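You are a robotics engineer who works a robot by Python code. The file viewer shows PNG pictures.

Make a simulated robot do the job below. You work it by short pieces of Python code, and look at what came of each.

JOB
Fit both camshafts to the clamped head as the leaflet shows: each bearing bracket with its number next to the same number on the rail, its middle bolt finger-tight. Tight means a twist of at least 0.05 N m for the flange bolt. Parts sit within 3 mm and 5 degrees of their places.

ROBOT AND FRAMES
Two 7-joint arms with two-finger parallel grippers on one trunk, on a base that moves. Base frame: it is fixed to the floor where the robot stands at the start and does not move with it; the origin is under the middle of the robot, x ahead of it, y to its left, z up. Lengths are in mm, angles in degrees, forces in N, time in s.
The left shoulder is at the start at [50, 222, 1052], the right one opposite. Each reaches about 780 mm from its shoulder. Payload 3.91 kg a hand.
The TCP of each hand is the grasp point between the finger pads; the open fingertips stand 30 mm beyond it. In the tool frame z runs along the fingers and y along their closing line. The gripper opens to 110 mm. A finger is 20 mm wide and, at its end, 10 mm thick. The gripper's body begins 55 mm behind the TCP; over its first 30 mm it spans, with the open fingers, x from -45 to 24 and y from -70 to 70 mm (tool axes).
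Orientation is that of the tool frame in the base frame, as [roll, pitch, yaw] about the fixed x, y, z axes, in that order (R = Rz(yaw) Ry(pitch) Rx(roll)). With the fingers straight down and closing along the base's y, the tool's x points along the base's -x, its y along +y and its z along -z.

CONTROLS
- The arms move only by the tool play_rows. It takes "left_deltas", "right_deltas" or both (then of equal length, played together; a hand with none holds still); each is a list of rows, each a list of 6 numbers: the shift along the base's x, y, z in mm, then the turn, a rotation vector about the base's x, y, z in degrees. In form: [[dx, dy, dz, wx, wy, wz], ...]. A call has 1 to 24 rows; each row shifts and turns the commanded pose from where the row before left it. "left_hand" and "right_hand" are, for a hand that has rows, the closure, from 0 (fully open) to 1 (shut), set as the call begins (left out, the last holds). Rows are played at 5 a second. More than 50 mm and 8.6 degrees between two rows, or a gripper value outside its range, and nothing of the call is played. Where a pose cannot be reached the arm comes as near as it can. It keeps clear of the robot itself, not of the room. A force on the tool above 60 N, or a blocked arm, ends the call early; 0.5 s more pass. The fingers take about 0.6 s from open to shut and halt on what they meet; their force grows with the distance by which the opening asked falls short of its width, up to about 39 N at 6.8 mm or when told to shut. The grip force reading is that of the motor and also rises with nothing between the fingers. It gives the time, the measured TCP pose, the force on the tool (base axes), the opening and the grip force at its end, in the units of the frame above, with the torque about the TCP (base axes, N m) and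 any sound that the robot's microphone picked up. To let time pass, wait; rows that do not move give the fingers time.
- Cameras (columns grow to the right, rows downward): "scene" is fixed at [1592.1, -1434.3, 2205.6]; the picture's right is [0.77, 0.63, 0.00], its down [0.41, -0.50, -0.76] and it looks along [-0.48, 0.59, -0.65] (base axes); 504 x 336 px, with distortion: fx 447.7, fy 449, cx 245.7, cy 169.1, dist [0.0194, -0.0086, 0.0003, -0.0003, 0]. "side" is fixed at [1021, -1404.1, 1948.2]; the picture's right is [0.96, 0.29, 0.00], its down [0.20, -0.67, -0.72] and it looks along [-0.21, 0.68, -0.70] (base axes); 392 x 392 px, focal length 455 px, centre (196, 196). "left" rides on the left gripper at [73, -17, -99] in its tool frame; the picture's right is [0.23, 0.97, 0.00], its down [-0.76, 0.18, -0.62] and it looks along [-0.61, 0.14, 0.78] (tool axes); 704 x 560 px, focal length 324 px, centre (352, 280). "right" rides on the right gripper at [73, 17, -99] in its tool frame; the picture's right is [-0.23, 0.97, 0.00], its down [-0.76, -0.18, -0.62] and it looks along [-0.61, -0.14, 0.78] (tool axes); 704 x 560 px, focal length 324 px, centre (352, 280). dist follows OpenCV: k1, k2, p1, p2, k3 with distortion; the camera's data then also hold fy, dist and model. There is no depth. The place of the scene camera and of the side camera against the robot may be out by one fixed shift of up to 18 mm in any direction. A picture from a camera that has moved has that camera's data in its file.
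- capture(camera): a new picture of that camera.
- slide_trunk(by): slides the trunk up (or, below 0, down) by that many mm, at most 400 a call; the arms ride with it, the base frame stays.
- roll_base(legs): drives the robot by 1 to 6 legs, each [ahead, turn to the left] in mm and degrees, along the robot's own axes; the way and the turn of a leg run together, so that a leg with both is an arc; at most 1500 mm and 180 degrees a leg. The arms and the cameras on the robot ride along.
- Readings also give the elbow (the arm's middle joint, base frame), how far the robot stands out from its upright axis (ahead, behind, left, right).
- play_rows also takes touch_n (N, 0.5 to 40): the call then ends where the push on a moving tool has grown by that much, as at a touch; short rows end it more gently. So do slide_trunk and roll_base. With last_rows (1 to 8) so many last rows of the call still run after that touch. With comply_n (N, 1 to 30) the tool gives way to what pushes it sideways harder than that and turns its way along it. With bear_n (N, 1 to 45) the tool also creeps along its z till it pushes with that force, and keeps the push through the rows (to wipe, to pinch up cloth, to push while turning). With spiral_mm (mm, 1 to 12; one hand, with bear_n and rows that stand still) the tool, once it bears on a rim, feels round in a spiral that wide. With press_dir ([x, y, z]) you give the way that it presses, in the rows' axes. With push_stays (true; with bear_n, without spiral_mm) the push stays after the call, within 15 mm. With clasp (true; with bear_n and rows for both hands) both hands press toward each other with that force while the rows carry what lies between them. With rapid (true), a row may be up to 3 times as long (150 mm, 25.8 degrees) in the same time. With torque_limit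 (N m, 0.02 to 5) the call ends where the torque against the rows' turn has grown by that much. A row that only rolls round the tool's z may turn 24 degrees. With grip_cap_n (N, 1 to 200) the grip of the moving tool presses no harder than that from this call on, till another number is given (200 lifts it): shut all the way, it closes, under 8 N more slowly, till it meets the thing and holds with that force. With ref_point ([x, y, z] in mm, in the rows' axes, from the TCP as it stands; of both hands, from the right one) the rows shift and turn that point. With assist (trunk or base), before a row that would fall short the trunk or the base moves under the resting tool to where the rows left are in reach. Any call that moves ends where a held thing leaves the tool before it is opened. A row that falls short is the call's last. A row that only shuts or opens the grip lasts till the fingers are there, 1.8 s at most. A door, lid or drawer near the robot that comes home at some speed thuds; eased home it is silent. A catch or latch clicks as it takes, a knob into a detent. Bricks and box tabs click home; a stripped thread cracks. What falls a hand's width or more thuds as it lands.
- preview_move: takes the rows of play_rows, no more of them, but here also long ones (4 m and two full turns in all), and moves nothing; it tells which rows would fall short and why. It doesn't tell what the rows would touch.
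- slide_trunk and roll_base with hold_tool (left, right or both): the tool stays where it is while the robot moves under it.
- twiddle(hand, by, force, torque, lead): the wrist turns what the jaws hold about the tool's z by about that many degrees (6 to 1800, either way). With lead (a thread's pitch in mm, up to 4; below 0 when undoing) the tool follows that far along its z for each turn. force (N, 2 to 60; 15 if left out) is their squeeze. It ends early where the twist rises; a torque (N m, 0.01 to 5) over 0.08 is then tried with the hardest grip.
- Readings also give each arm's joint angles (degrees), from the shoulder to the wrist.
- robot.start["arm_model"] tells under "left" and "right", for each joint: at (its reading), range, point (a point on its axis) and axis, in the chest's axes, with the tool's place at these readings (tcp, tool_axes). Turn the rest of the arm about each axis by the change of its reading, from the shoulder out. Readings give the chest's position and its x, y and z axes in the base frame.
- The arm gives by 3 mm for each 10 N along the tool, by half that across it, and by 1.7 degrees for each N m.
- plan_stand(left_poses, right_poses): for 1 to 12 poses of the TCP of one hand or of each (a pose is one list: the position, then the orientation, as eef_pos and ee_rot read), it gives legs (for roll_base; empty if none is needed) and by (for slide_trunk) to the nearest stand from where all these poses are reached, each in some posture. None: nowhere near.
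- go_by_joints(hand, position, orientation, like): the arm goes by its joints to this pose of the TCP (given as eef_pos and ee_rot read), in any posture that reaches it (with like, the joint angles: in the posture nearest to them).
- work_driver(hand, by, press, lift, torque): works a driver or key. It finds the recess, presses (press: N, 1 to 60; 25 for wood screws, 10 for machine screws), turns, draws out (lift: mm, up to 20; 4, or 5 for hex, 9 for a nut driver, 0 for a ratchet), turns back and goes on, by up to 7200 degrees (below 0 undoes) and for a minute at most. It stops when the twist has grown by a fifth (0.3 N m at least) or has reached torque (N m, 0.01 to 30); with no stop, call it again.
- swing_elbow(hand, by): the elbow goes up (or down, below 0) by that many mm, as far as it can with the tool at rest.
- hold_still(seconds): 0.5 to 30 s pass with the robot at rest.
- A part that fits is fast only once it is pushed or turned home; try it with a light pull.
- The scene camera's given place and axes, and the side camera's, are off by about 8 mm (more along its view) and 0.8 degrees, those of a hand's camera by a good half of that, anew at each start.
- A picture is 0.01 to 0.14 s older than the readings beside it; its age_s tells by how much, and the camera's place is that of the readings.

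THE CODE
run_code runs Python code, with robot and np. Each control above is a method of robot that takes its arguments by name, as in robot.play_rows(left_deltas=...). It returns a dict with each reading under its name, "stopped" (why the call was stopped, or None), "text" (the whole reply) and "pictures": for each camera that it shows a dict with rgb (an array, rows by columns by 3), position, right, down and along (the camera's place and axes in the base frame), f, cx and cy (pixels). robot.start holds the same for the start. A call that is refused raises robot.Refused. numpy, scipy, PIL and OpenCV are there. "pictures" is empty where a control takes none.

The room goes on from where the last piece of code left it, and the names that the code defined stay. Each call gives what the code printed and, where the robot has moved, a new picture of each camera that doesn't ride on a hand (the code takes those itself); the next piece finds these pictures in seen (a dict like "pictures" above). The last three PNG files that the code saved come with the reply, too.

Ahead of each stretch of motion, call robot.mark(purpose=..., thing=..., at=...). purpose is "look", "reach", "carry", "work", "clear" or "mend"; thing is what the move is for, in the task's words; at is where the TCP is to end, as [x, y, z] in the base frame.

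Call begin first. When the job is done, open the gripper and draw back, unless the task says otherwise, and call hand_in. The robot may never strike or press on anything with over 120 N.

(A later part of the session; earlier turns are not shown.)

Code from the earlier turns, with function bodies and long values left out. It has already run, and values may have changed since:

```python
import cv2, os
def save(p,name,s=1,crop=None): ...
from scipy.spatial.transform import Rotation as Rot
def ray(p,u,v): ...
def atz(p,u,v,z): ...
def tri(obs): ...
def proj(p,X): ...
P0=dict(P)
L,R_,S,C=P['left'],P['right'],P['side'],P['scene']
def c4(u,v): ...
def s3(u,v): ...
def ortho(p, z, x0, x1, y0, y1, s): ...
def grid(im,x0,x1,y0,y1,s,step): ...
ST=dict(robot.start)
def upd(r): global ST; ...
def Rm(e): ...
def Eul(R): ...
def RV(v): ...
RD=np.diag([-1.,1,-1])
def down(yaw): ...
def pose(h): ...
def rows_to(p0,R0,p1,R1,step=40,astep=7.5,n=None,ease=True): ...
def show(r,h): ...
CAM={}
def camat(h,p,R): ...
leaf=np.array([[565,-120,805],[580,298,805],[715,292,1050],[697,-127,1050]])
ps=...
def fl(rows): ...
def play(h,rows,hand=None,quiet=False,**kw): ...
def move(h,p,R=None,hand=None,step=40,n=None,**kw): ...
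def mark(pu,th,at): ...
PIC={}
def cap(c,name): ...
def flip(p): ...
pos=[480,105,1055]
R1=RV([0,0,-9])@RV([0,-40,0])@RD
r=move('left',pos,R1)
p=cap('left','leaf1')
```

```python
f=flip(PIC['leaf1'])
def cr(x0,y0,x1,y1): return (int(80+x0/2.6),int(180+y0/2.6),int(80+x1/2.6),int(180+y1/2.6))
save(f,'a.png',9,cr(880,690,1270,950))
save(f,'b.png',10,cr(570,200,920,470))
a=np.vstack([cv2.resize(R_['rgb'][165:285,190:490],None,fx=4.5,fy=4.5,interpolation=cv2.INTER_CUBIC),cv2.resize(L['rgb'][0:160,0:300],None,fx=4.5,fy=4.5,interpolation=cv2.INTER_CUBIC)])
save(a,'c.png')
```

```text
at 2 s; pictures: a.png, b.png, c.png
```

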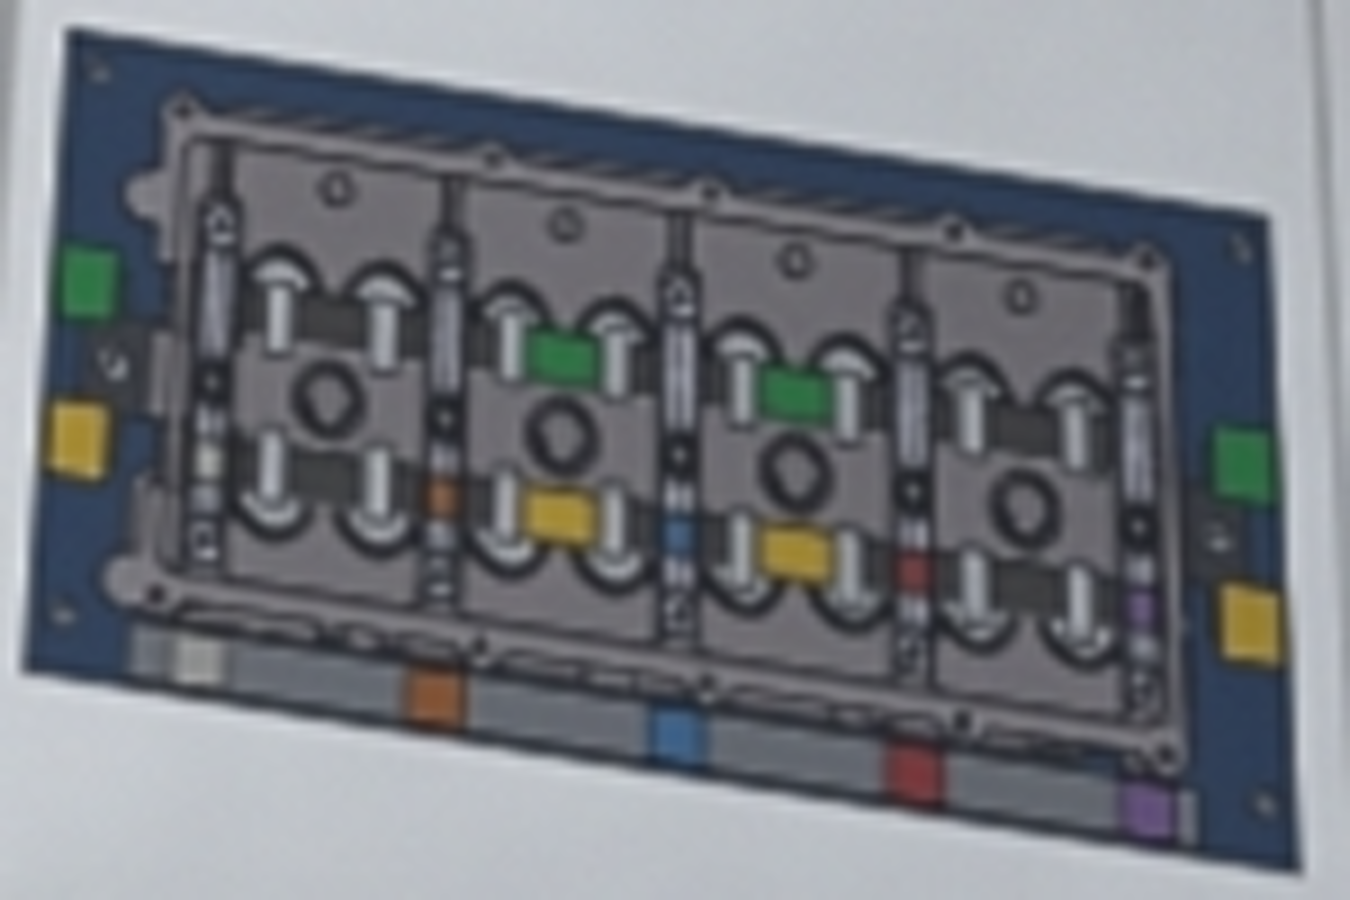

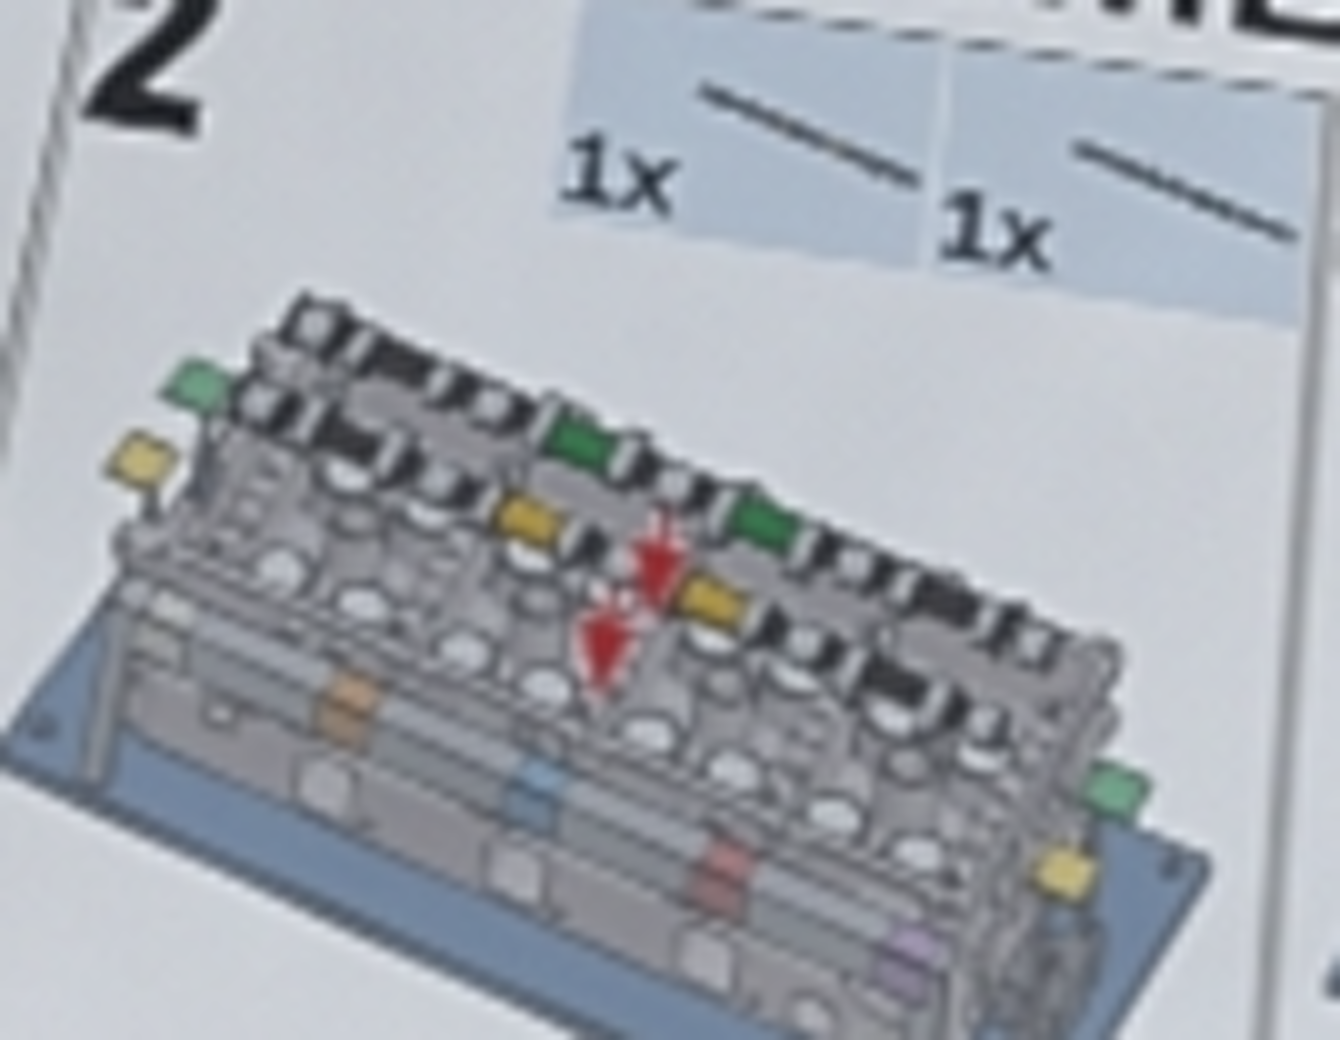

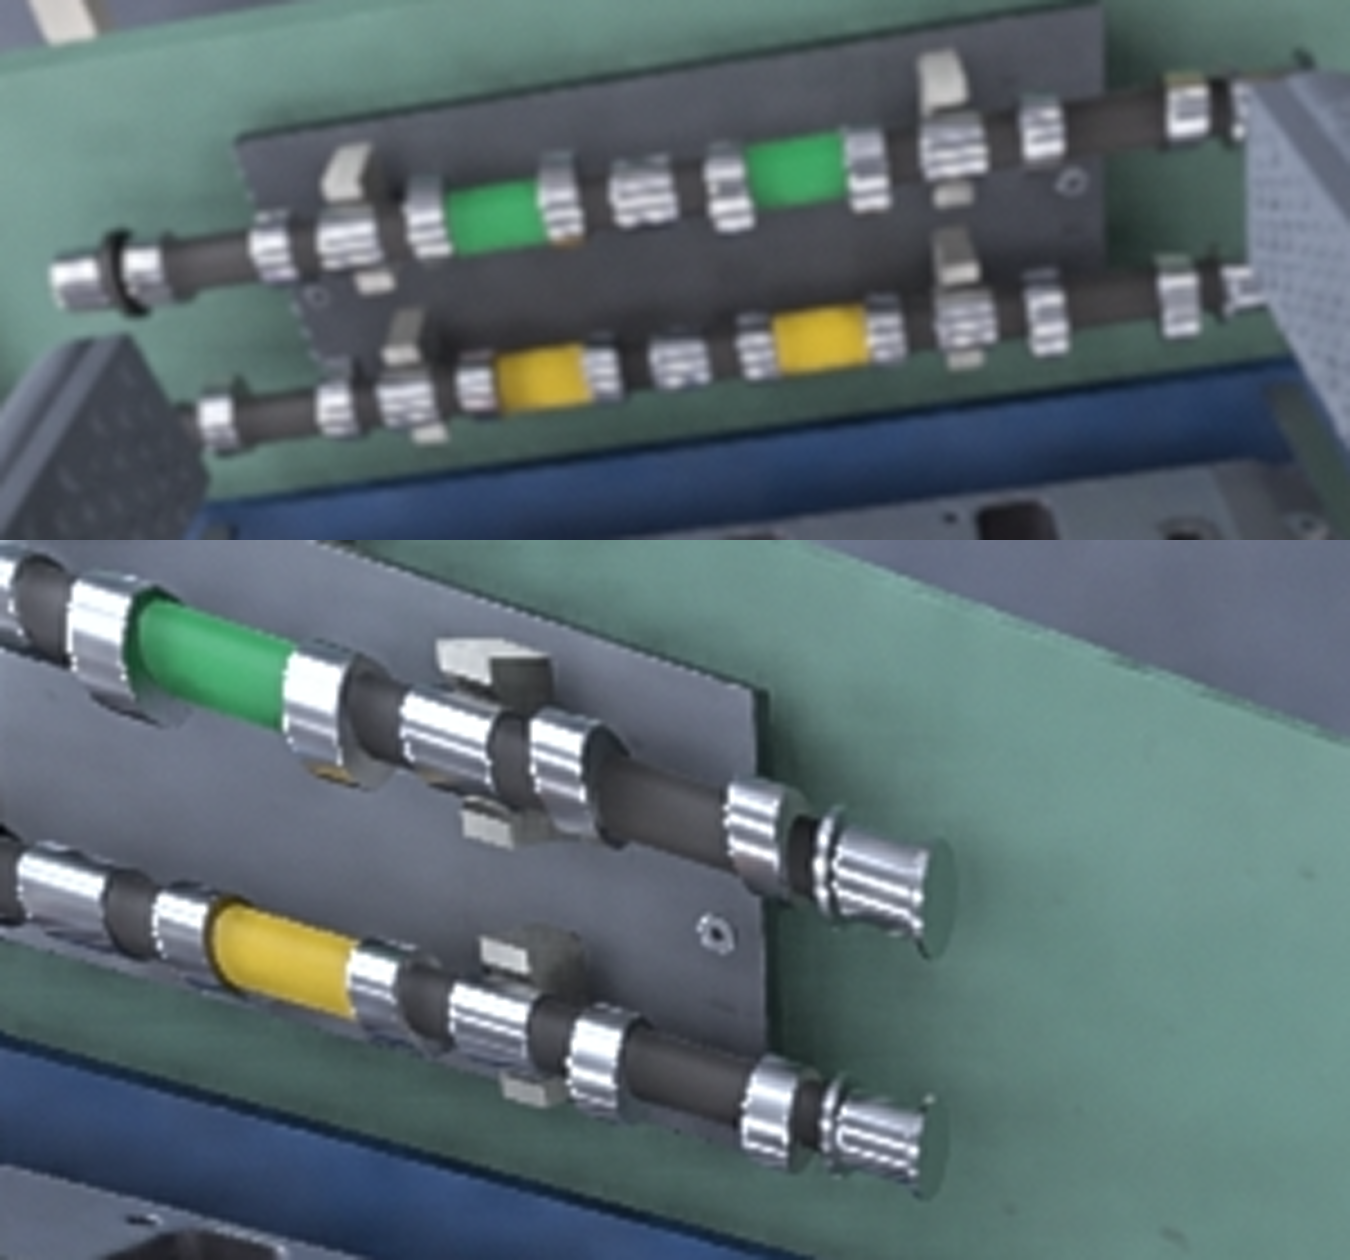

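```python
p,R=pose('left');q=PIC['leaf1']
print(R.T@(q['position']-p),Rot.from_matrix((R.T@np.stack([q['right'],q['down'],q['along']],1))@CAM['left'][1].T).as_rotvec(degrees=True))
B=np.array([170,-375,0.]);Rb=RV([0,0,4])
pl=Rb.T@(np.array([645,-290,1120])-B);pr=Rb.T@(np.array([630,-570,1120])-B)
Rl=Rb.T@down(-93);Rr=Rb.T@down(87)
print(pl,pr)
def rows2(pl,Rl,pr,Rr,step=40):
    a=pose('left');b=pose('right')
    Rl=a[1] if Rl is None else Rl;Rr=b[1] if Rr is None else Rr
    n=max(len(rows_to(*a,pl,Rl,step=step)),len(rows_to(*b,pr,Rr,step=step)))
    return fl(rows_to(*a,pl,Rl,n=n)),fl(rows_to(*b,pr,Rr,n=n))
a,b=rows2(pl-[0,0,100],Rl,pr-[0,0,100],Rr)
print(len(a),robot.preview_move(left_deltas=a,right_deltas=b)['text'])
print('hip',tri([(C,487/3,380/3),(S,78/3,460/3)]),tri([(C,620/3,305/3),(S,222/3,335/3)]),tri([(C,543/3,362/3),(S,130/3,415/3)]))
```

```text
[ 75.71 -16.08 -97.95] [ 0.01 -0.12 -0.11]
[ 479.77   51.66 1120.  ] [ 445.28 -226.61 1120.  ]
14 every row is in reach
hip (array([-292.64,   30.31,  544.14]), array([12.16, 12.16])) (array([-155.91,  304.44,  644.12]), array([17.41, 17.41])) (array([-319.21,  215.42,  487.92]), array([5.54, 5.54]))
at 2 s; pictures: scene, side
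```

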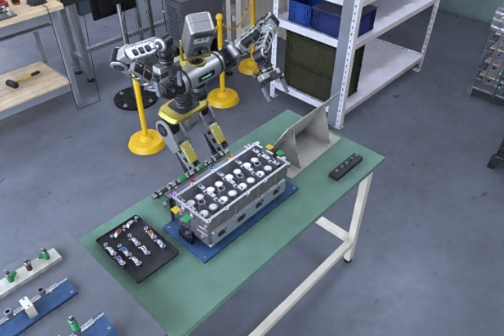

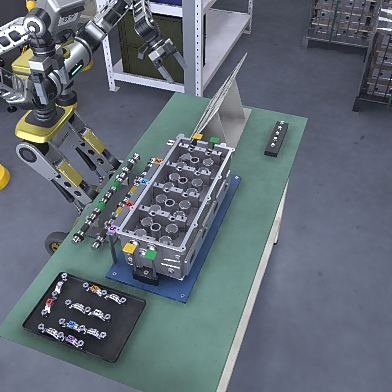

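```python
r=robot.capture(camera='left');print(r['text']);print(r['pictures']['left']['position'],PIC['leaf1']['position'])
for z in [650,700,750,800]:
    print(z,'waist',atz(C,552/3,320/3,z),atz(S,140/3,345/3,z),'cornerFL',atz(C,620/3,308/3,z),atz(S,222/3,328/3,z),'cornerFR',atz(C,545/3,355/3,z),atz(S,135/3,405/3,z),'BR',atz(C,478/3,328/3,z),atz(S,48/3,378/3,z))
```

```text
taken
[ 360.6  106.4 1081.3] [ 360.6  106.4 1081.3]
650 waist [-242.02  187.8   650.  ] [-249.21  203.77  650.  ] cornerFL [-162.85  313.47  650.  ] [-142.45  288.95  650.  ] cornerFR [-159.89   86.32  650.  ] [-171.16   54.21  650.  ] BR [-340.12   67.61  650.  ] [-343.31   77.46  650.  ]
700 waist [-183.07  135.66  700.  ] [-200.29  141.85  700.  ] cornerFL [-106.44  257.3   700.  ] [-97.64 223.74 700.  ] cornerFR [-103.58   37.45  700.  ] [-125.24   -1.96  700.  ] BR [-278.01   19.33  700.  ] [-290.76   20.4   700.  ]
750 waist [-124.12   83.52  750.  ] [-151.37   79.92  750.  ] cornerFL [-50.03 201.12 750.  ] [-52.83 158.53 750.  ] cornerFR [-47.27 -11.43 750.  ] [-79.33 -58.13 750.  ] BR [-215.91  -28.94  750.  ] [-238.22  -36.66  750.  ]
800 waist [-65.17  31.38 800.  ] [-102.45   17.99  800.  ] cornerFL [  6.38 144.94 800.  ] [ -8.02  93.33 800.  ] cornerFR [  9.05 -60.31 800.  ] [ -33.41 -114.29  800.  ] BR [-153.8   -77.22  800.  ] [-185.67  -93.72  800.  ]
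at 2 s; pictures: none, as the robot has not moved
```

```python
def cap(c,name=None):
    r=robot.capture(camera=c);p=r['pictures'][c]
    if c in('left','right'):
        M=np.stack([p['right'],p['down'],p['along']],1);R=Rot.from_matrix(M@CAM[c][1].T).as_matrix();t=p['position']-R@CAM[c][0]
        p['tcp']=(t,R);p['open']=ST[c+'_opening'];p['read']=pose(c)
    p['cam']=c;p['base']=ST['robot x, y, heading']
    if name: PIC[name]=p
    return p
mark('reach','green camshaft',[415,-290,860])
r=upd(robot.slide_trunk(by=100));show(r,'left')
a,b=rows2(pl+[0,0,20],Rl,pr+[0,0,20],Rr)
r=upd(robot.play_rows(left_deltas=a,right_deltas=b));print(r['text'])
for h in['left','right']:
    p=cap(h,'ready_'+h);print(p['tcp'][0],Eul(p['tcp'][1]));save(p,h+'.png',1.5)
```

```text
t 3.7 stop None | left [ 483.2  102.3 1154.7] [-179.8   40.   171. ] F [-0.4  0.4  0.6] T [-0.02  0.    0.  ] open 109.8 gf 0.0
t: 6.9
left_eef_pos: [478.2, 51.9, 1140.2]
left_ee_rot: [-179.9, 0.2, 83.1]
left_contact_force: [-0.3, -0.4, 0.4]
left_ft_torque: [0.02, 0.04, -0.03]
left_opening: 109.8
left_gripper_force: 0.0
left_joint angles: [121.8, 14.6, -105.0, 73.2, 121.2, -93.5, -41.5]
left_elbow: [299.9, 277.0, 1300.9]
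right_eef_pos: [443.4, -227.7, 1139.7]
right_ee_rot: [-180.0, -0.2, -97.1]
right_contact_force: [-0.5, -0.2, -0.6]
right_ft_torque: [-0.05, -0.01, -0.01]
right_opening: 110.0
right_gripper_force: 0.0
right_joint angles: [-41.3, 139.5, 54.5, 93.0, 124.7, -89.3, -42.1]
right_elbow: [214.3, -404.9, 1322.8]
left joints allow a turn about the tool's z of: [130.0, -230.0]
right joints allow a turn about the tool's z of: [220.0, -130.0]
trunk travel left (down, up): [-394.0, 88.0]
robot x, y, heading: [0.4, 2.5, 0.4]
stands out: [549.0, 293.0, 348.0, 477.0]
chest position: [0.6, -0.4, 1152.4]
chest axes: [[1.0, 0.0, 0.0], [0.0, 1.0, -0.0002], [0.0, 0.0002, 1.0]]
[ 476.67   53.32 1139.42] [-179.82    0.05   83.13]
[ 444.2  -227.01 1139.03] [-179.97   -0.22  -97.07]
at 7 s; pictures: scene, side, left.png, right.png
```

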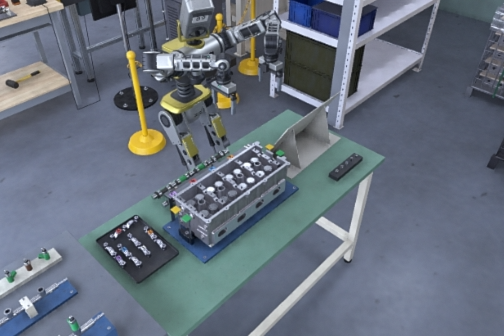

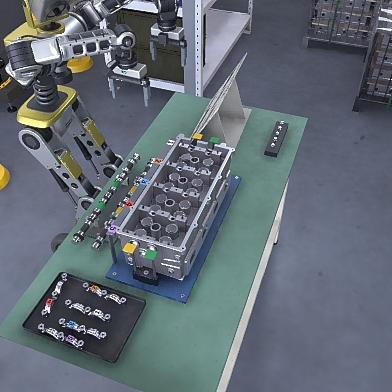

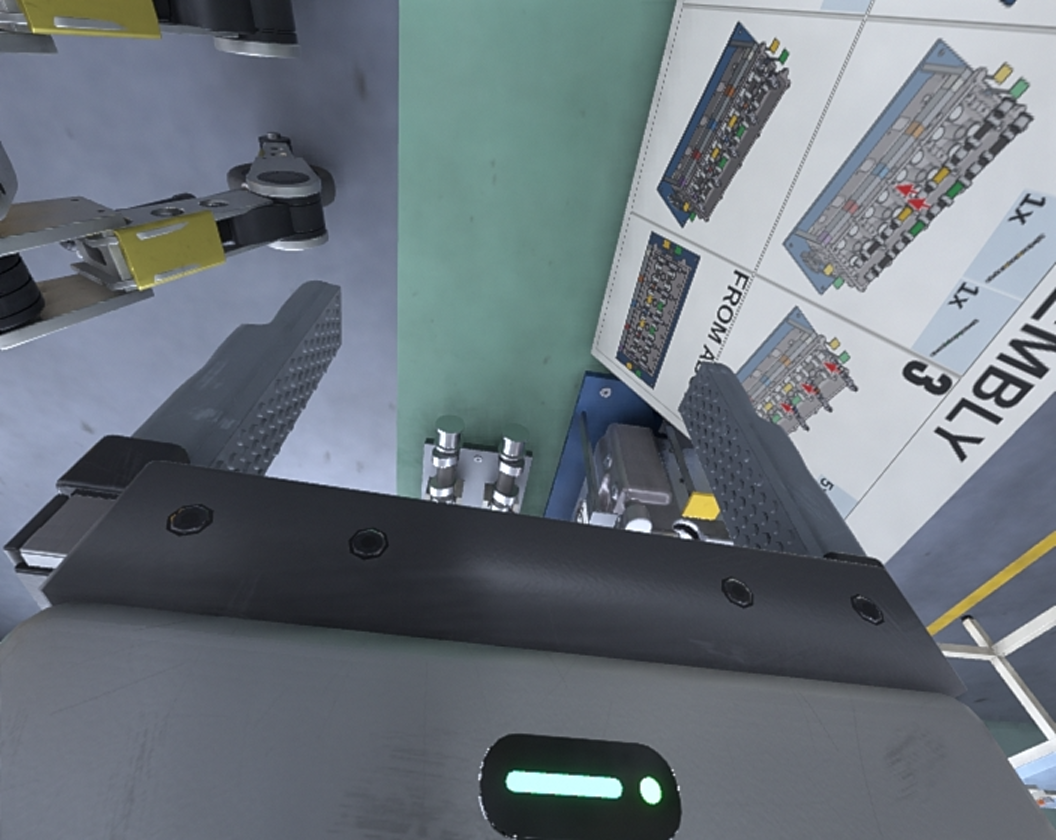

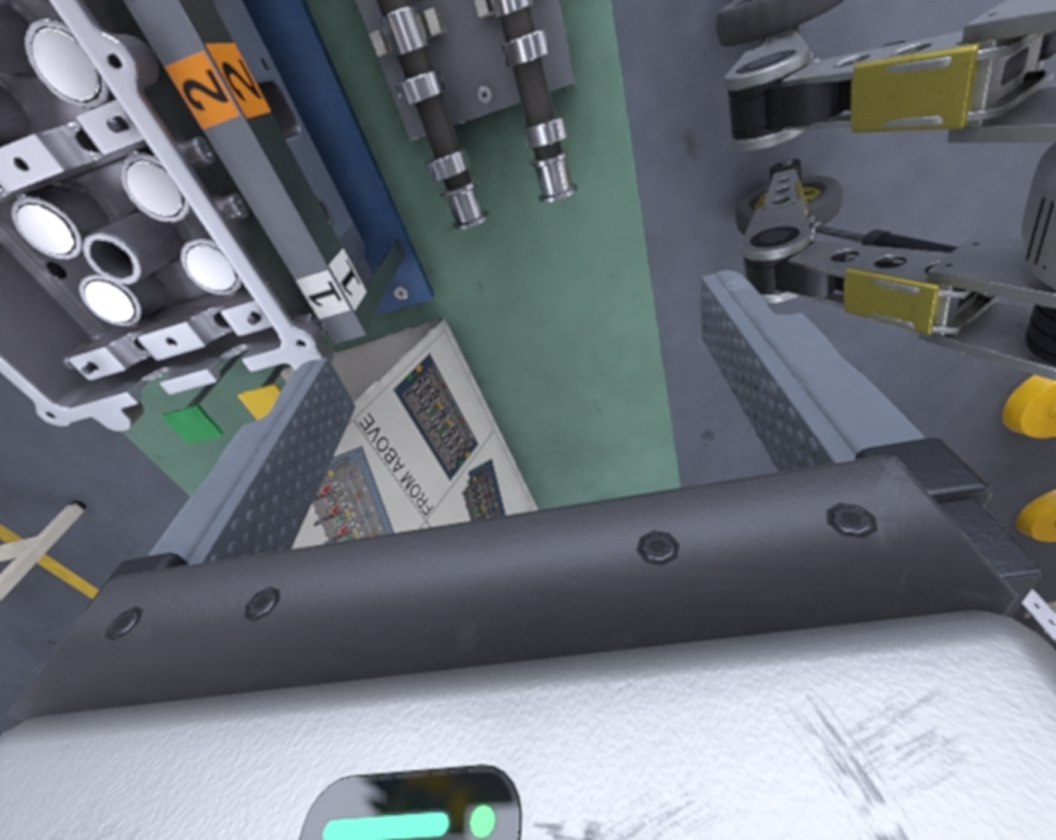

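```python
r=upd(robot.roll_base(legs=[[0,-80],[285,0],[167.5,84]]));print(r['text'])
for h in['left','right']:
    p=cap(h,'h0_'+h);print(p['tcp'][0],Eul(p['tcp'][1]));save(p,h+'.png',2,(0,0,704,400))
```

```text
t: 16.1
left_eef_pos: [639.2, -301.2, 1140.7]
left_ee_rot: [179.9, -0.1, 87.2]
left_contact_force: [0.1, 0.3, -0.8]
left_ft_torque: [-0.02, 0.0, -0.02]
left_opening: 109.8
left_gripper_force: 0.0
left_joint angles: [121.8, 14.7, -104.8, 73.3, 120.9, -93.5, -41.3]
left_elbow: [448.2, -89.3, 1301.3]
right_eef_pos: [624.0, -583.2, 1140.1]
right_ee_rot: [-180.0, -0.3, -92.8]
right_contact_force: [-0.5, 0.4, -0.3]
right_ft_torque: [0.0, 0.01, 0.03]
right_opening: 110.0
right_gripper_force: 0.1
right_joint angles: [-41.2, 139.4, 54.5, 93.1, 124.7, -89.2, -42.4]
right_elbow: [406.9, -773.1, 1323.2]
trunk travel left (down, up): [-394.0, 88.0]
robot x, y, heading: [168.6, -386.4, 4.0]
stands out: [549.0, 293.0, 348.0, 478.0]
chest position: [165.4, -386.7, 1153.2]
chest axes: [[0.9976, 0.0697, 0.0], [-0.0697, 0.9976, 0.0001], [0.0, -0.0001, 1.0]]
[ 637.98 -300.47 1140.09] [179.94  -0.02  87.28]
[ 624.18 -582.23 1138.17] [-179.92   -0.19  -92.6 ]
at 16 s; pictures: scene, side, left.png, right.png
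```

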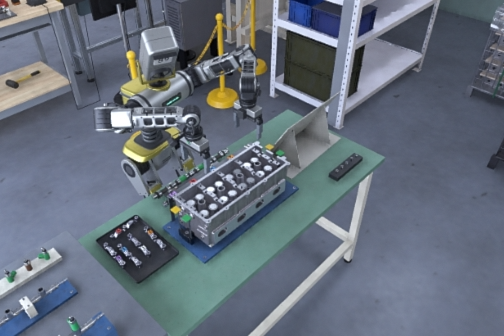

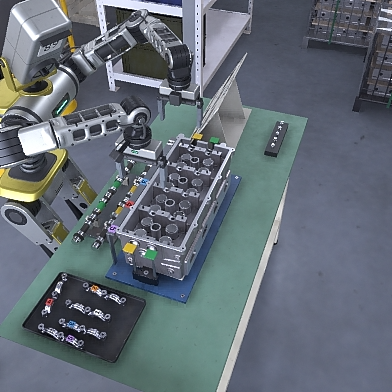

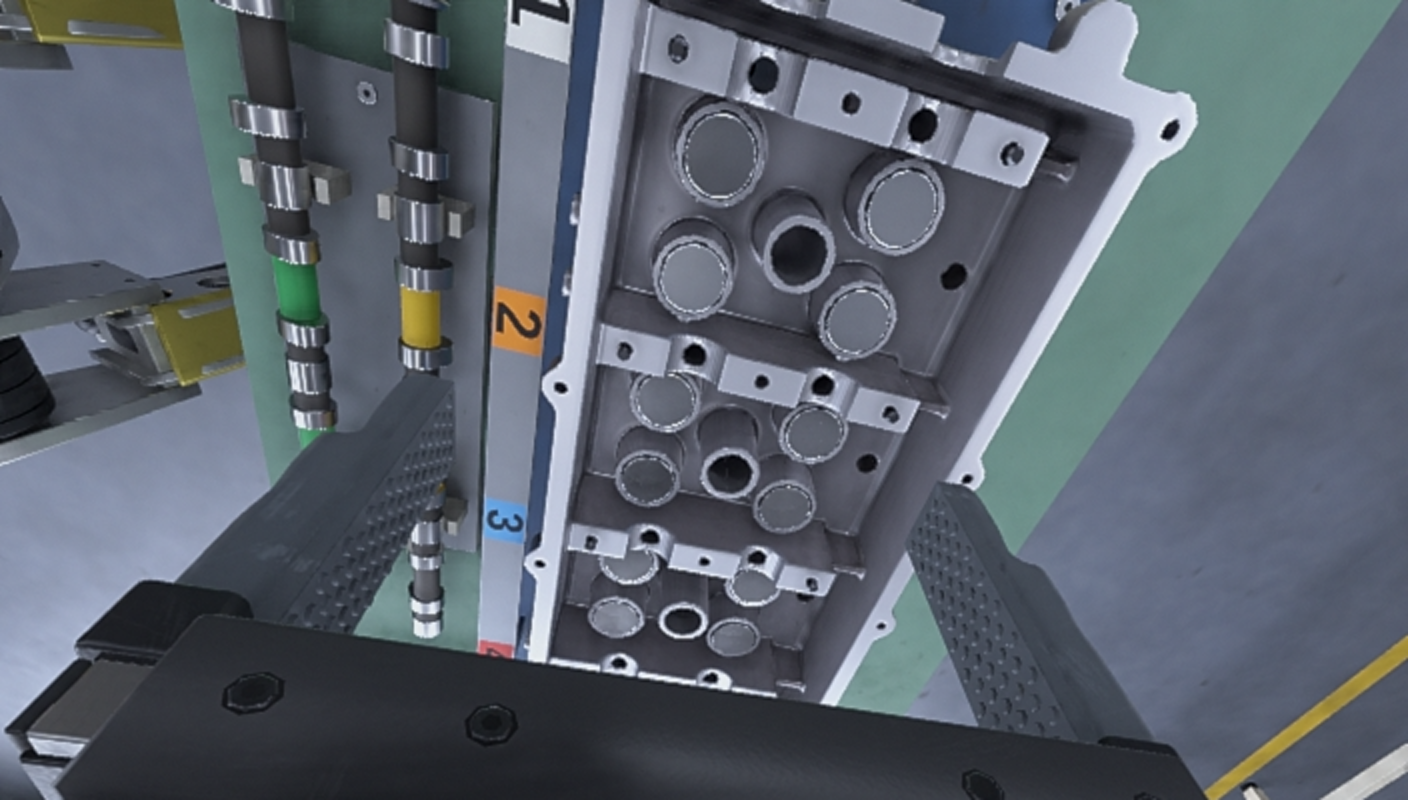

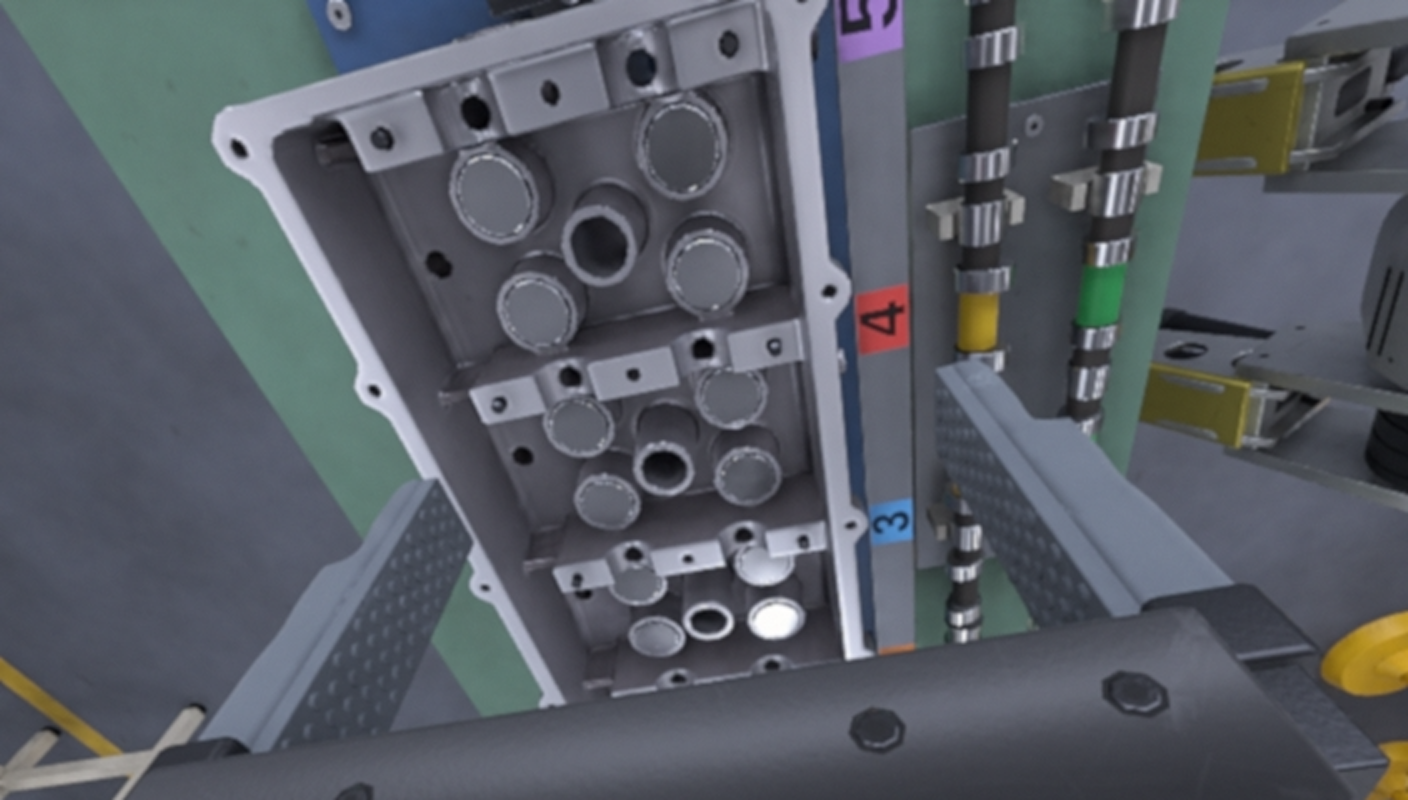

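```python
from scipy import ndimage as ndi
from scipy.optimize import least_squares
for h in['left','right']:
    q=P0[h];q['cam']=h;q['tcp']=(np.array(robot.start[h+'_eef_pos']),Rm(robot.start[h+'_ee_rot']));q['open']=110;PIC['s_'+h]=q
def blob(p,u,v,r=7,fr=0.5):
    g=cv2.cvtColor(p['rgb'],cv2.COLOR_RGB2GRAY).astype(np.float32);k=6
    w=cv2.getRectSubPix(g,(2*r+1,2*r+1),(float(round(u)),float(round(v))))
    w=cv2.resize(w,None,fx=k,fy=k,interpolation=cv2.INTER_CUBIC);c=w.shape[0]//2
    s=w[c-2*k:c+2*k,c-2*k:c+2*k];i,j=np.unravel_index(s.argmin(),s.shape);i+=c-2*k;j+=c-2*k
    lo=w[i,j];hi=np.percentile(w,75);lab,_=ndi.label(w<lo+fr*(hi-lo));m=ndi.binary_fill_holes(lab==lab[i,j])
    y,x=ndi.center_of_mass(m)
    return round(u)-r+(x+.5)/k, round(v)-r+(y+.5)/k   # continuous coords (pixel centre = +0.5)
OBS={}
def add(pic,s,d,ref=True,off=(0,0),r=7):
    for k,(u,v) in d.items():
        u=u/s+off[0];v=v/s+off[1]
        if ref:
            a,b=blob(PIC[pic],u-.5,v-.5,r=(12 if k[0] in'YG' and v<120 else r))
            if np.hypot(a-u,b-v)>1.6: print('far',pic,k,u,v,a,b)
            else: u,v=a,b
        OBS[(pic,k)]=(u,v)
add('h0_left',2,dict(M1=(851,102),M2=(762,381),M3=(704,561),Y1=(763,74),G1=(923,124),Y2=(694,354),G2=(823,385),Y3=(650,537),G3=(757,557),Y4=(619,663),G4=(711,678),RF1=(1171,128),RF2=(967,478),RF3=(882,625),RN2=(560,386),RN3=(540,564),D1=(954,275),D2=(867,463),SA=(367,92)))
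add('h0_right',2,dict(M5=(550,92),M4=(633,374),M3=(688,559),Y5=(641,66),G5=(475,113),Y4=(703,348),G4=(570,377),Y3=(744,535),G3=(633,554),Y2=(772,665),RF5=(238,148),RF4=(373,390),RF3=(484,587),RN4=(829,290),RN3=(851,525),D4=(439,264),D3=(523,456),SB=(1034,125)))
add('ready_right',1.5,dict(M1=(172,341),M2=(21,162),RN2=(114,61),RN1=(301,342),RF1=(51,411),SA=(485,94),PA=(402,293)))
add('s_left',1.5,dict(RN2=(69,324),SA=(238,131),PA=(363,292),PB=(349,436),RF2=(8,467)))
add('s_right',1.5,dict(SA=(642,308),SB=(391,346)))
add('ready_left',1.5,dict(SA=(478,460),PA=(605,392)))
for k in sorted({k for _,k in OBS}):
    o=[(PIC[p],*uv) for (p,kk),uv in OBS.items() if kk==k]
    if len(o)>1: print(k,*tri(o))
save(PIC['ready_left'],'a.png',10,(170,175,250,255));save(PIC['h0_left'],'b.png',10,(435,230,515,310))
a=np.vstack([np.hstack([PIC['ready_left']['rgb'][175:235,180:250],PIC['h0_left']['rgb'][230:290,440:510]]),np.hstack([PIC['h0_right']['rgb'][230:290,185:255],PIC['ready_right']['rgb'][170:230,450:520]])])
save(a,'a.png',10)
save(PIC['h0_left'],'b.png',6,(310,0,540,110))
```

```text
far ready_right RF1 34.0 274.0 33.645102339181285 276.6655701754386
far s_left PB 232.66666666666666 290.6666666666667 232.63685648071512 288.6538790487226
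far ready_left SA 318.6666666666667 306.6666666666667 318.588963963964 304.0568693693694
G3 [ 700.53 -449.25  947.01] [3.32 3.32]
G4 [ 693.55 -556.1   946.99] [3.17 3.17]
M1 [ 678.04 -234.16  970.66] [1.23 1.23]
M2 [ 671.85 -337.26  968.93] [1.7 1.7]
M3 [ 669.04 -447.05  959.78] [3.02 3.02]
PA [ 588.86 -162.97  813.75] [4.46 1.47 4.88]
RF1 [ 784.21 -222.65  980.16] [2.14 2.14]
RF2 [ 710.31 -350.02 1046.42] [35.41 35.41]
RF3 [ 776.79 -467.56  971.53] [3.35 3.35]
RN2 [ 587.72 -350.27  975.29] [1.93 2.81 3.01]
RN3 [ 581.62 -453.81  971.76] [2.84 2.84]
SA [ 455.13 -277.91  812.02] [2.94 4.85 3.39 2.79 3.2 ]
SB [ 436.75 -574.39  808.02] [2.36 2.36]
Y2 [ 644.7  -337.35  947.77] [3.13 3.13]
Y3 [ 637.83 -445.    947.03] [3.06 3.06]
Y4 [ 630.92 -551.74  946.78] [3.01 3.01]
at 16 s; pictures: a.png, b.png
```

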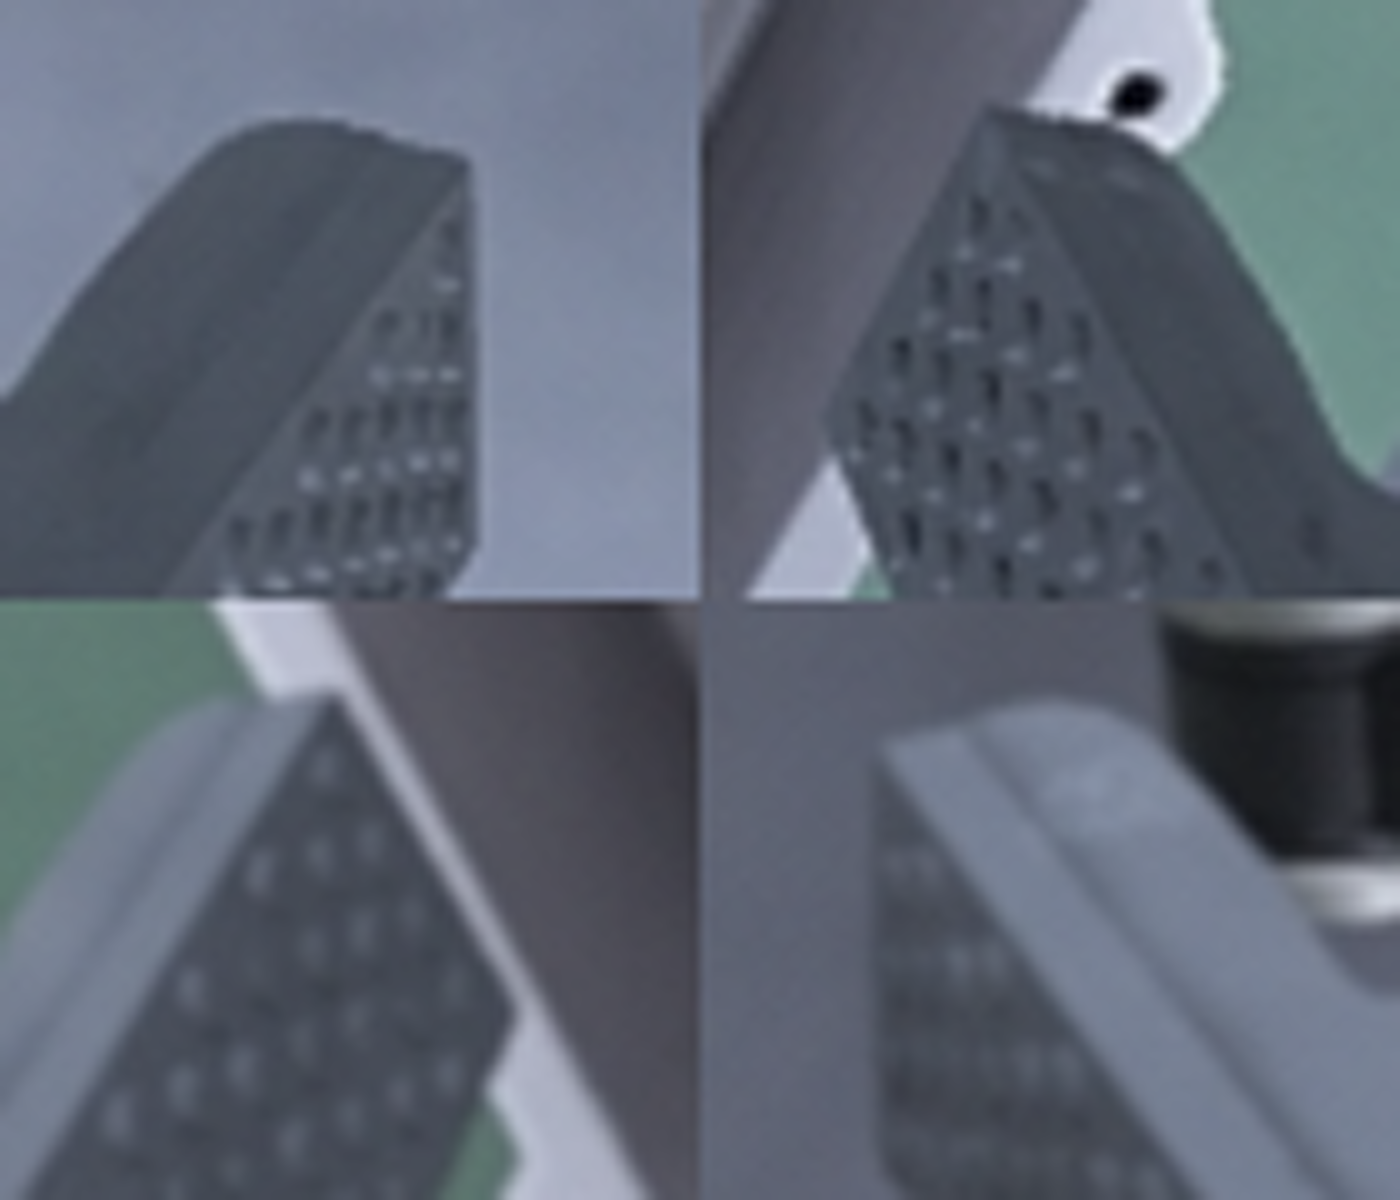

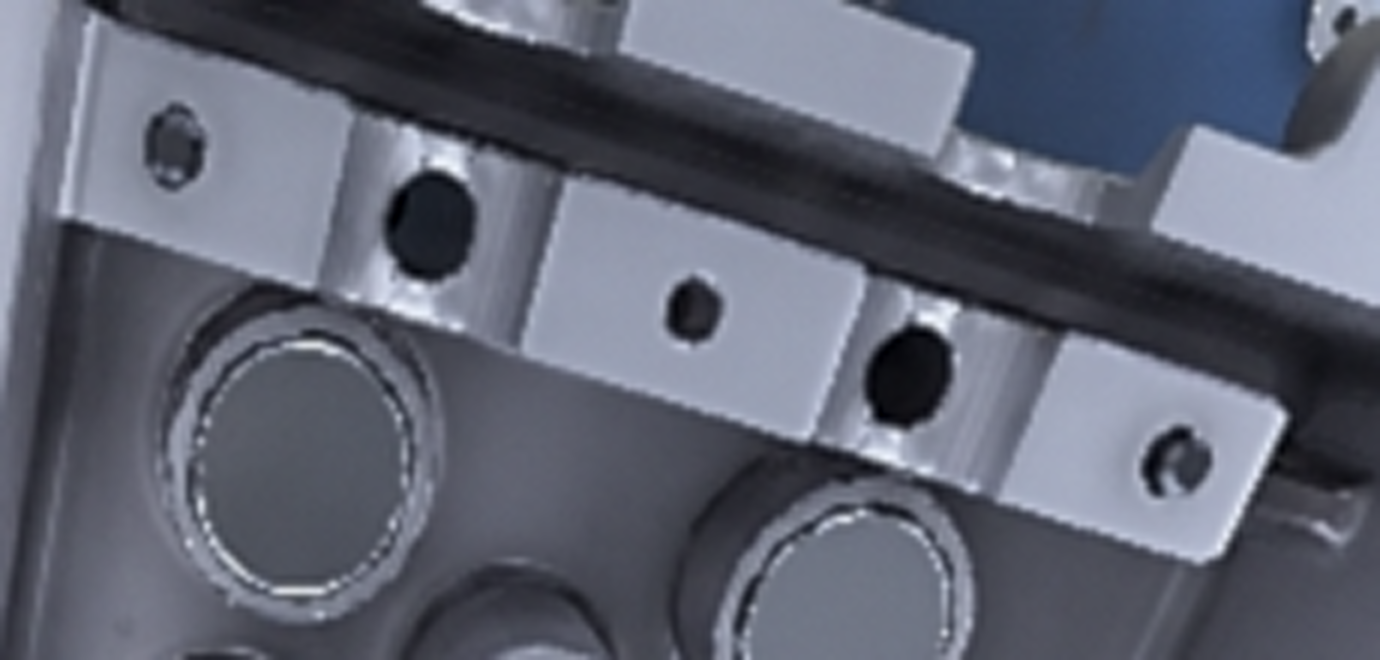

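```python
OBS.pop(('s_left','RF2'));OBS.pop(('s_left','PB'))
FING={'left':[((1,-1,109.8),(227.0,190.8)),((-1,-1,109.8),(227.8,229.8)),((1,1,109.8),(468.6,240.5)),((-1,1,109.8),(452.4,272.5))],
      'right':[((1,-1,110),(218.2,239.2)),((-1,-1,110),(236.7,271.5)),((1,1,110),(467.8,184.3)),((-1,1,110),(467.4,224.5))]}
# symmetric nominal mount
tm=(CAM['left'][0]*[1,-1,1]+CAM['right'][0])/2
Sy=np.diag([1,-1,1.]);Sx=np.diag([-1,1,1.])
Mr=Rot.from_matrix(np.stack([Sy@CAM['left'][1]@Sx,CAM['right'][1]])).mean().as_matrix()
CAM={'right':(tm,Mr),'left':(tm*[1,-1,1],Sy@Mr@Sx)}
def tcp_from(p):
    c=p['cam'];M=np.stack([p['right'],p['down'],p['along']],1);R=Rot.from_matrix(M@CAM[c][1].T).as_matrix();return p['position']-R@CAM[c][0],R
for k,p in PIC.items(): p['tcp']=tcp_from(p)
CAL={'left':np.zeros(6),'right':np.zeros(6)};DP={}
def camtool(h,cal=None):
    c=CAL[h] if cal is None else cal
    return CAM[h][0]+c[:3],RV(c[3:])@CAM[h][1]
def mk(t,M,rgb=None): return dict(position=t,right=M[:,0],down=M[:,1],along=M[:,2],f=323.5,cx=352.,cy=280.,rgb=rgb)
def cc(p,cal=None,dp=None):
    if isinstance(p,str):
        if dp is None: dp=DP.get(p)
        p=PIC[p]
    t,R=p['tcp']
    if dp is not None: t=t+dp[:3];R=RV(dp[3:])@R
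    a,M=camtool(p['cam'],cal);return mk(t+R@a,R@M,p['rgb'])
def headpt(H,k):
    i=int(k[1]);o={'M':(0,0),'Y':(-H[5],-H[6]),'G':(H[5],-H[6])}[k[0]]
    return H[:3]+RV([0,0,H[3]])@np.array([o[0],-(i-3)*H[4],o[1]])
H=np.array([669,-447,960,-3,105,31,11.])
def BA(sp=0.7,sr=0.1,verbose=True):
    global H,PTS
    pics=sorted({p for p,_ in OBS});names=sorted({k for _,k in OBS})
    ishead=lambda k:len(k)==2 and k[0] in 'MYG' and k[1].isdigit()
    free=[k for k in names if not ishead(k) and sum(kk==k for _,kk in OBS)>1]
    X0=[tri([(cc(p),*uv) for (p,kk),uv in OBS.items() if kk==k])[0] for k in free]
    x0=np.r_[CAL['left'],CAL['right'],H,10,30,np.zeros(6*len(pics)),np.ravel(X0)]
    keys=[(p,k) for (p,k) in OBS if ishead(k) or k in free]
    def un(x):
        return {'left':x[:6],'right':x[6:12]},x[12:19],x[19:21],dict(zip(pics,x[21:21+6*len(pics)].reshape(-1,6))),dict(zip(free,x[21+6*len(pics):].reshape(-1,3)))
    def f(x):
        cal,H,fw,dp,X=un(x);cams={p:cc(PIC[p],cal[PIC[p]['cam']],dp[p]) for p in pics}
        for k in names:
            if ishead(k): X[k]=headpt(H,k)
        r=[(proj(cams[p],X[k])-OBS[(p,k)])/0.4 for p,k in keys]
        for h in FING:
            c=mk(*camtool(h,cal[h]))
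            for (sx,sy,o),uv in FING[h]: r.append((proj(c,[sx*fw[0],sy*o/2,fw[1]])-uv)/0.6)
            r+= [cal[h][:3]/4,cal[h][3:]/0.4]
        r.append((fw-[10,30])/0.5)
        for p in pics: r+=[dp[p][:3]/sp,dp[p][3:]/sr]
        return np.concatenate(r)
    s=least_squares(f,x0,loss='soft_l1',f_scale=2);cal,H,fw,dp,PTS=un(s.x);CAL.update(cal);DP.update(dp)
    sd=np.sqrt(np.diag(np.linalg.pinv(s.jac.T@s.jac)))
    print('cost',s.cost,'n',len(s.fun),'cal',cal,'\nH',H,'sd',sd[12:19],'fw',fw,'sdcal',sd[:12])
    res=s.fun[:2*len(keys)].reshape(-1,2)*0.4
    print('rms',np.sqrt((res**2).mean()),[(k,np.round(e,1)) for k,e in zip(keys,res) if np.hypot(*e)>1.0])
    if verbose:
        for p in pics: print(p,dp[p])
        for k in PTS: print(k,PTS[k])
BA()
```

```text
cost 46.95558729973608 n 150 cal {'left': array([ 0.45, -0.41, -1.23, -0.3 ,  0.42,  0.11]), 'right': array([-4.24,  4.16,  1.77, -0.28,  0.34,  0.14])} 
H [ 667.36 -442.92  957.98   -3.84  106.3    31.53   12.68] sd [0.61 0.6  1.05 0.1  0.23 0.14 0.5 ] fw [ 9.45 29.99] sdcal [0.35 0.38 0.61 0.12 0.11 0.09 0.4  0.39 0.61 0.12 0.14 0.1 ]
rms 0.3934291377356308 [(('h0_right', 'M4'), array([0.4, 1.2])), (('h0_right', 'Y4'), array([0.1, 1.5])), (('h0_right', 'G4'), array([0.6, 1.5]))]
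h0_left [ 0.44  0.03 -1.89  0.04 -0.03  0.01]
h0_right [-0.38  0.48  2.32  0.01  0.01 -0.03]
ready_left [ 0.25  0.13 -0.05  0.02 -0.03  0.02]
ready_right [-0.13  0.   -0.47  0.01  0.05  0.1 ]
s_left [ 0.13 -0.18  0.35 -0.05 -0.04 -0.01]
s_right [-0.31 -0.47  0.09 -0.07  0.04 -0.06]
PA [ 587.25 -161.48  809.54]
RF1 [ 794.82 -218.24  964.83]
RF3 [ 774.89 -463.81  970.05]
RN2 [ 586.65 -349.94  969.47]
RN3 [ 579.68 -450.24  970.48]
SA [ 453.92 -275.16  808.8 ]
SB [ 432.16 -569.48  809.71]
at 16 s; pictures: none, as the robot has not moved
```

```python
def headpt(H,k):
    i=int(k[1]);o={'M':(0,0),'Y':(-H[5],-H[6]),'G':(H[5],-H[6])}[k[0]]
    s=[H[4]+H[7],H[4],0,-H[9],-H[9]-H[8]][i-1]
    return H[:3]+RV([0,0,H[3]])@np.array([o[0],s,o[1]])
H=np.r_[H[:7],106,106,106]
def BA(sp=0.7,sr=0.1,verbose=True):
    global H,PTS
    pics=sorted({p for p,_ in OBS});names=sorted({k for _,k in OBS});nh=len(H);o=14+nh
    ishead=lambda k:len(k)==2 and k[0] in 'MYG' and k[1].isdigit()
    free=[k for k in names if not ishead(k) and sum(kk==k for _,kk in OBS)>1]
    X0=[tri([(cc(p),*uv) for (p,kk),uv in OBS.items() if kk==k])[0] for k in free]
    x0=np.r_[CAL['left'],CAL['right'],10,30,H,np.zeros(6*len(pics)),np.ravel(X0)]
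    keys=[(p,k) for (p,k) in OBS if ishead(k) or k in free]
    def un(x):
        return {'left':x[:6],'right':x[6:12]},x[14:o],x[12:14],dict(zip(pics,x[o:o+6*len(pics)].reshape(-1,6))),dict(zip(free,x[o+6*len(pics):].reshape(-1,3)))
    def f(x):
        cal,H,fw,dp,X=un(x);cams={p:cc(PIC[p],cal[PIC[p]['cam']],dp[p]) for p in pics}
        for k in names:
            if ishead(k): X[k]=headpt(H,k)
        r=[(proj(cams[p],X[k])-OBS[(p,k)])/0.4 for p,k in keys]
        for h in FING:
            c=mk(*camtool(h,cal[h]))
            for (sx,sy,oo),uv in FING[h]: r.append((proj(c,[sx*fw[0],sy*oo/2,fw[1]])-uv)/0.6)
            r+= [cal[h][:3]/4,cal[h][3:]/0.4]
        r.append((fw-[10,30])/0.5)
        for p in pics: r+=[dp[p][:3]/sp,dp[p][3:]/sr]
        return np.concatenate(r)
    s=least_squares(f,x0,loss='soft_l1',f_scale=2);cal,H,fw,dp,PTS=un(s.x);CAL.update(cal);DP.update(dp)
    sd=np.sqrt(np.diag(np.linalg.pinv(s.jac.T@s.jac)))
    print('cost',s.cost,'n',len(s.fun),'cal',cal,'\nH',H,'sd',sd[14:o],'fw',fw,'sdcal',sd[:12])
    res=s.fun[:2*len(keys)].reshape(-1,2)*0.4
    print('rms',np.sqrt((res**2).mean()),[(k,np.round(e,1)) for k,e in zip(keys,res) if np.hypot(*e)>1.0])
    if verbose:
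        for p in pics: print(p,dp[p])
        for k in PTS: print(k,PTS[k])
BA()
def oview(name,z,x0,x1,y0,y1,s,step=20):
    return grid(ortho(cc(name),z,x0,x1,y0,y1,s),x0,x1,y0,y1,s,step)
a=(370,510,-670,-190,2.8)
save(np.vstack([oview(n,845,*a) for n in['h0_left','h0_right','ready_right']]),'a.png')
save(np.vstack([oview(n,845,*a) for n in['s_left','s_right']]),'b.png')
a=(570,800,-690,-200,2.8)
save(np.vstack([oview(n,H[2],*a) for n in['h0_left','h0_right']]),'c.png')
```

```text
cost 11.152963240407722 n 150 cal {'left': array([ 0.93, -0.21, -1.27, -0.25,  0.27,  0.17]), 'right': array([-3.94,  4.26,  2.07, -0.25,  0.19,  0.15])} 
H [ 667.01 -444.61  958.75   -3.91  107.68   31.42   12.77  106.76  103.53  106.49] sd [0.61 0.66 0.99 0.1  0.39 0.13 0.43 0.35 0.39 0.38] fw [ 9.47 29.99] sdcal [0.35 0.38 0.6  0.12 0.12 0.09 0.38 0.37 0.61 0.12 0.14 0.1 ]
rms 0.1242834005258129 []
h0_left [ 0.37  0.45 -0.52  0.02 -0.02 -0.03]
h0_right [-0.29  0.38  0.06  0.05  0.   -0.04]
ready_left [ 0.47  0.06  0.03  0.01 -0.06  0.04]
ready_right [-0.29 -0.39  0.13 -0.04  0.03  0.09]
s_left [ 0.02 -0.25  0.25 -0.06 -0.01 -0.01]
s_right [-0.27 -0.24  0.03 -0.04  0.04 -0.03]
PA [ 586.99 -161.76  811.41]
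RF1 [ 794.97 -218.41  965.67]
RF3 [ 774.38 -464.87  970.52]
RN2 [ 586.22 -350.    970.65]
RN3 [ 579.55 -451.46  970.83]
SA [ 453.87 -275.07  811.01]
SB [ 433.52 -569.02  809.8 ]
at 16 s; pictures: a.png, b.png, c.png
```

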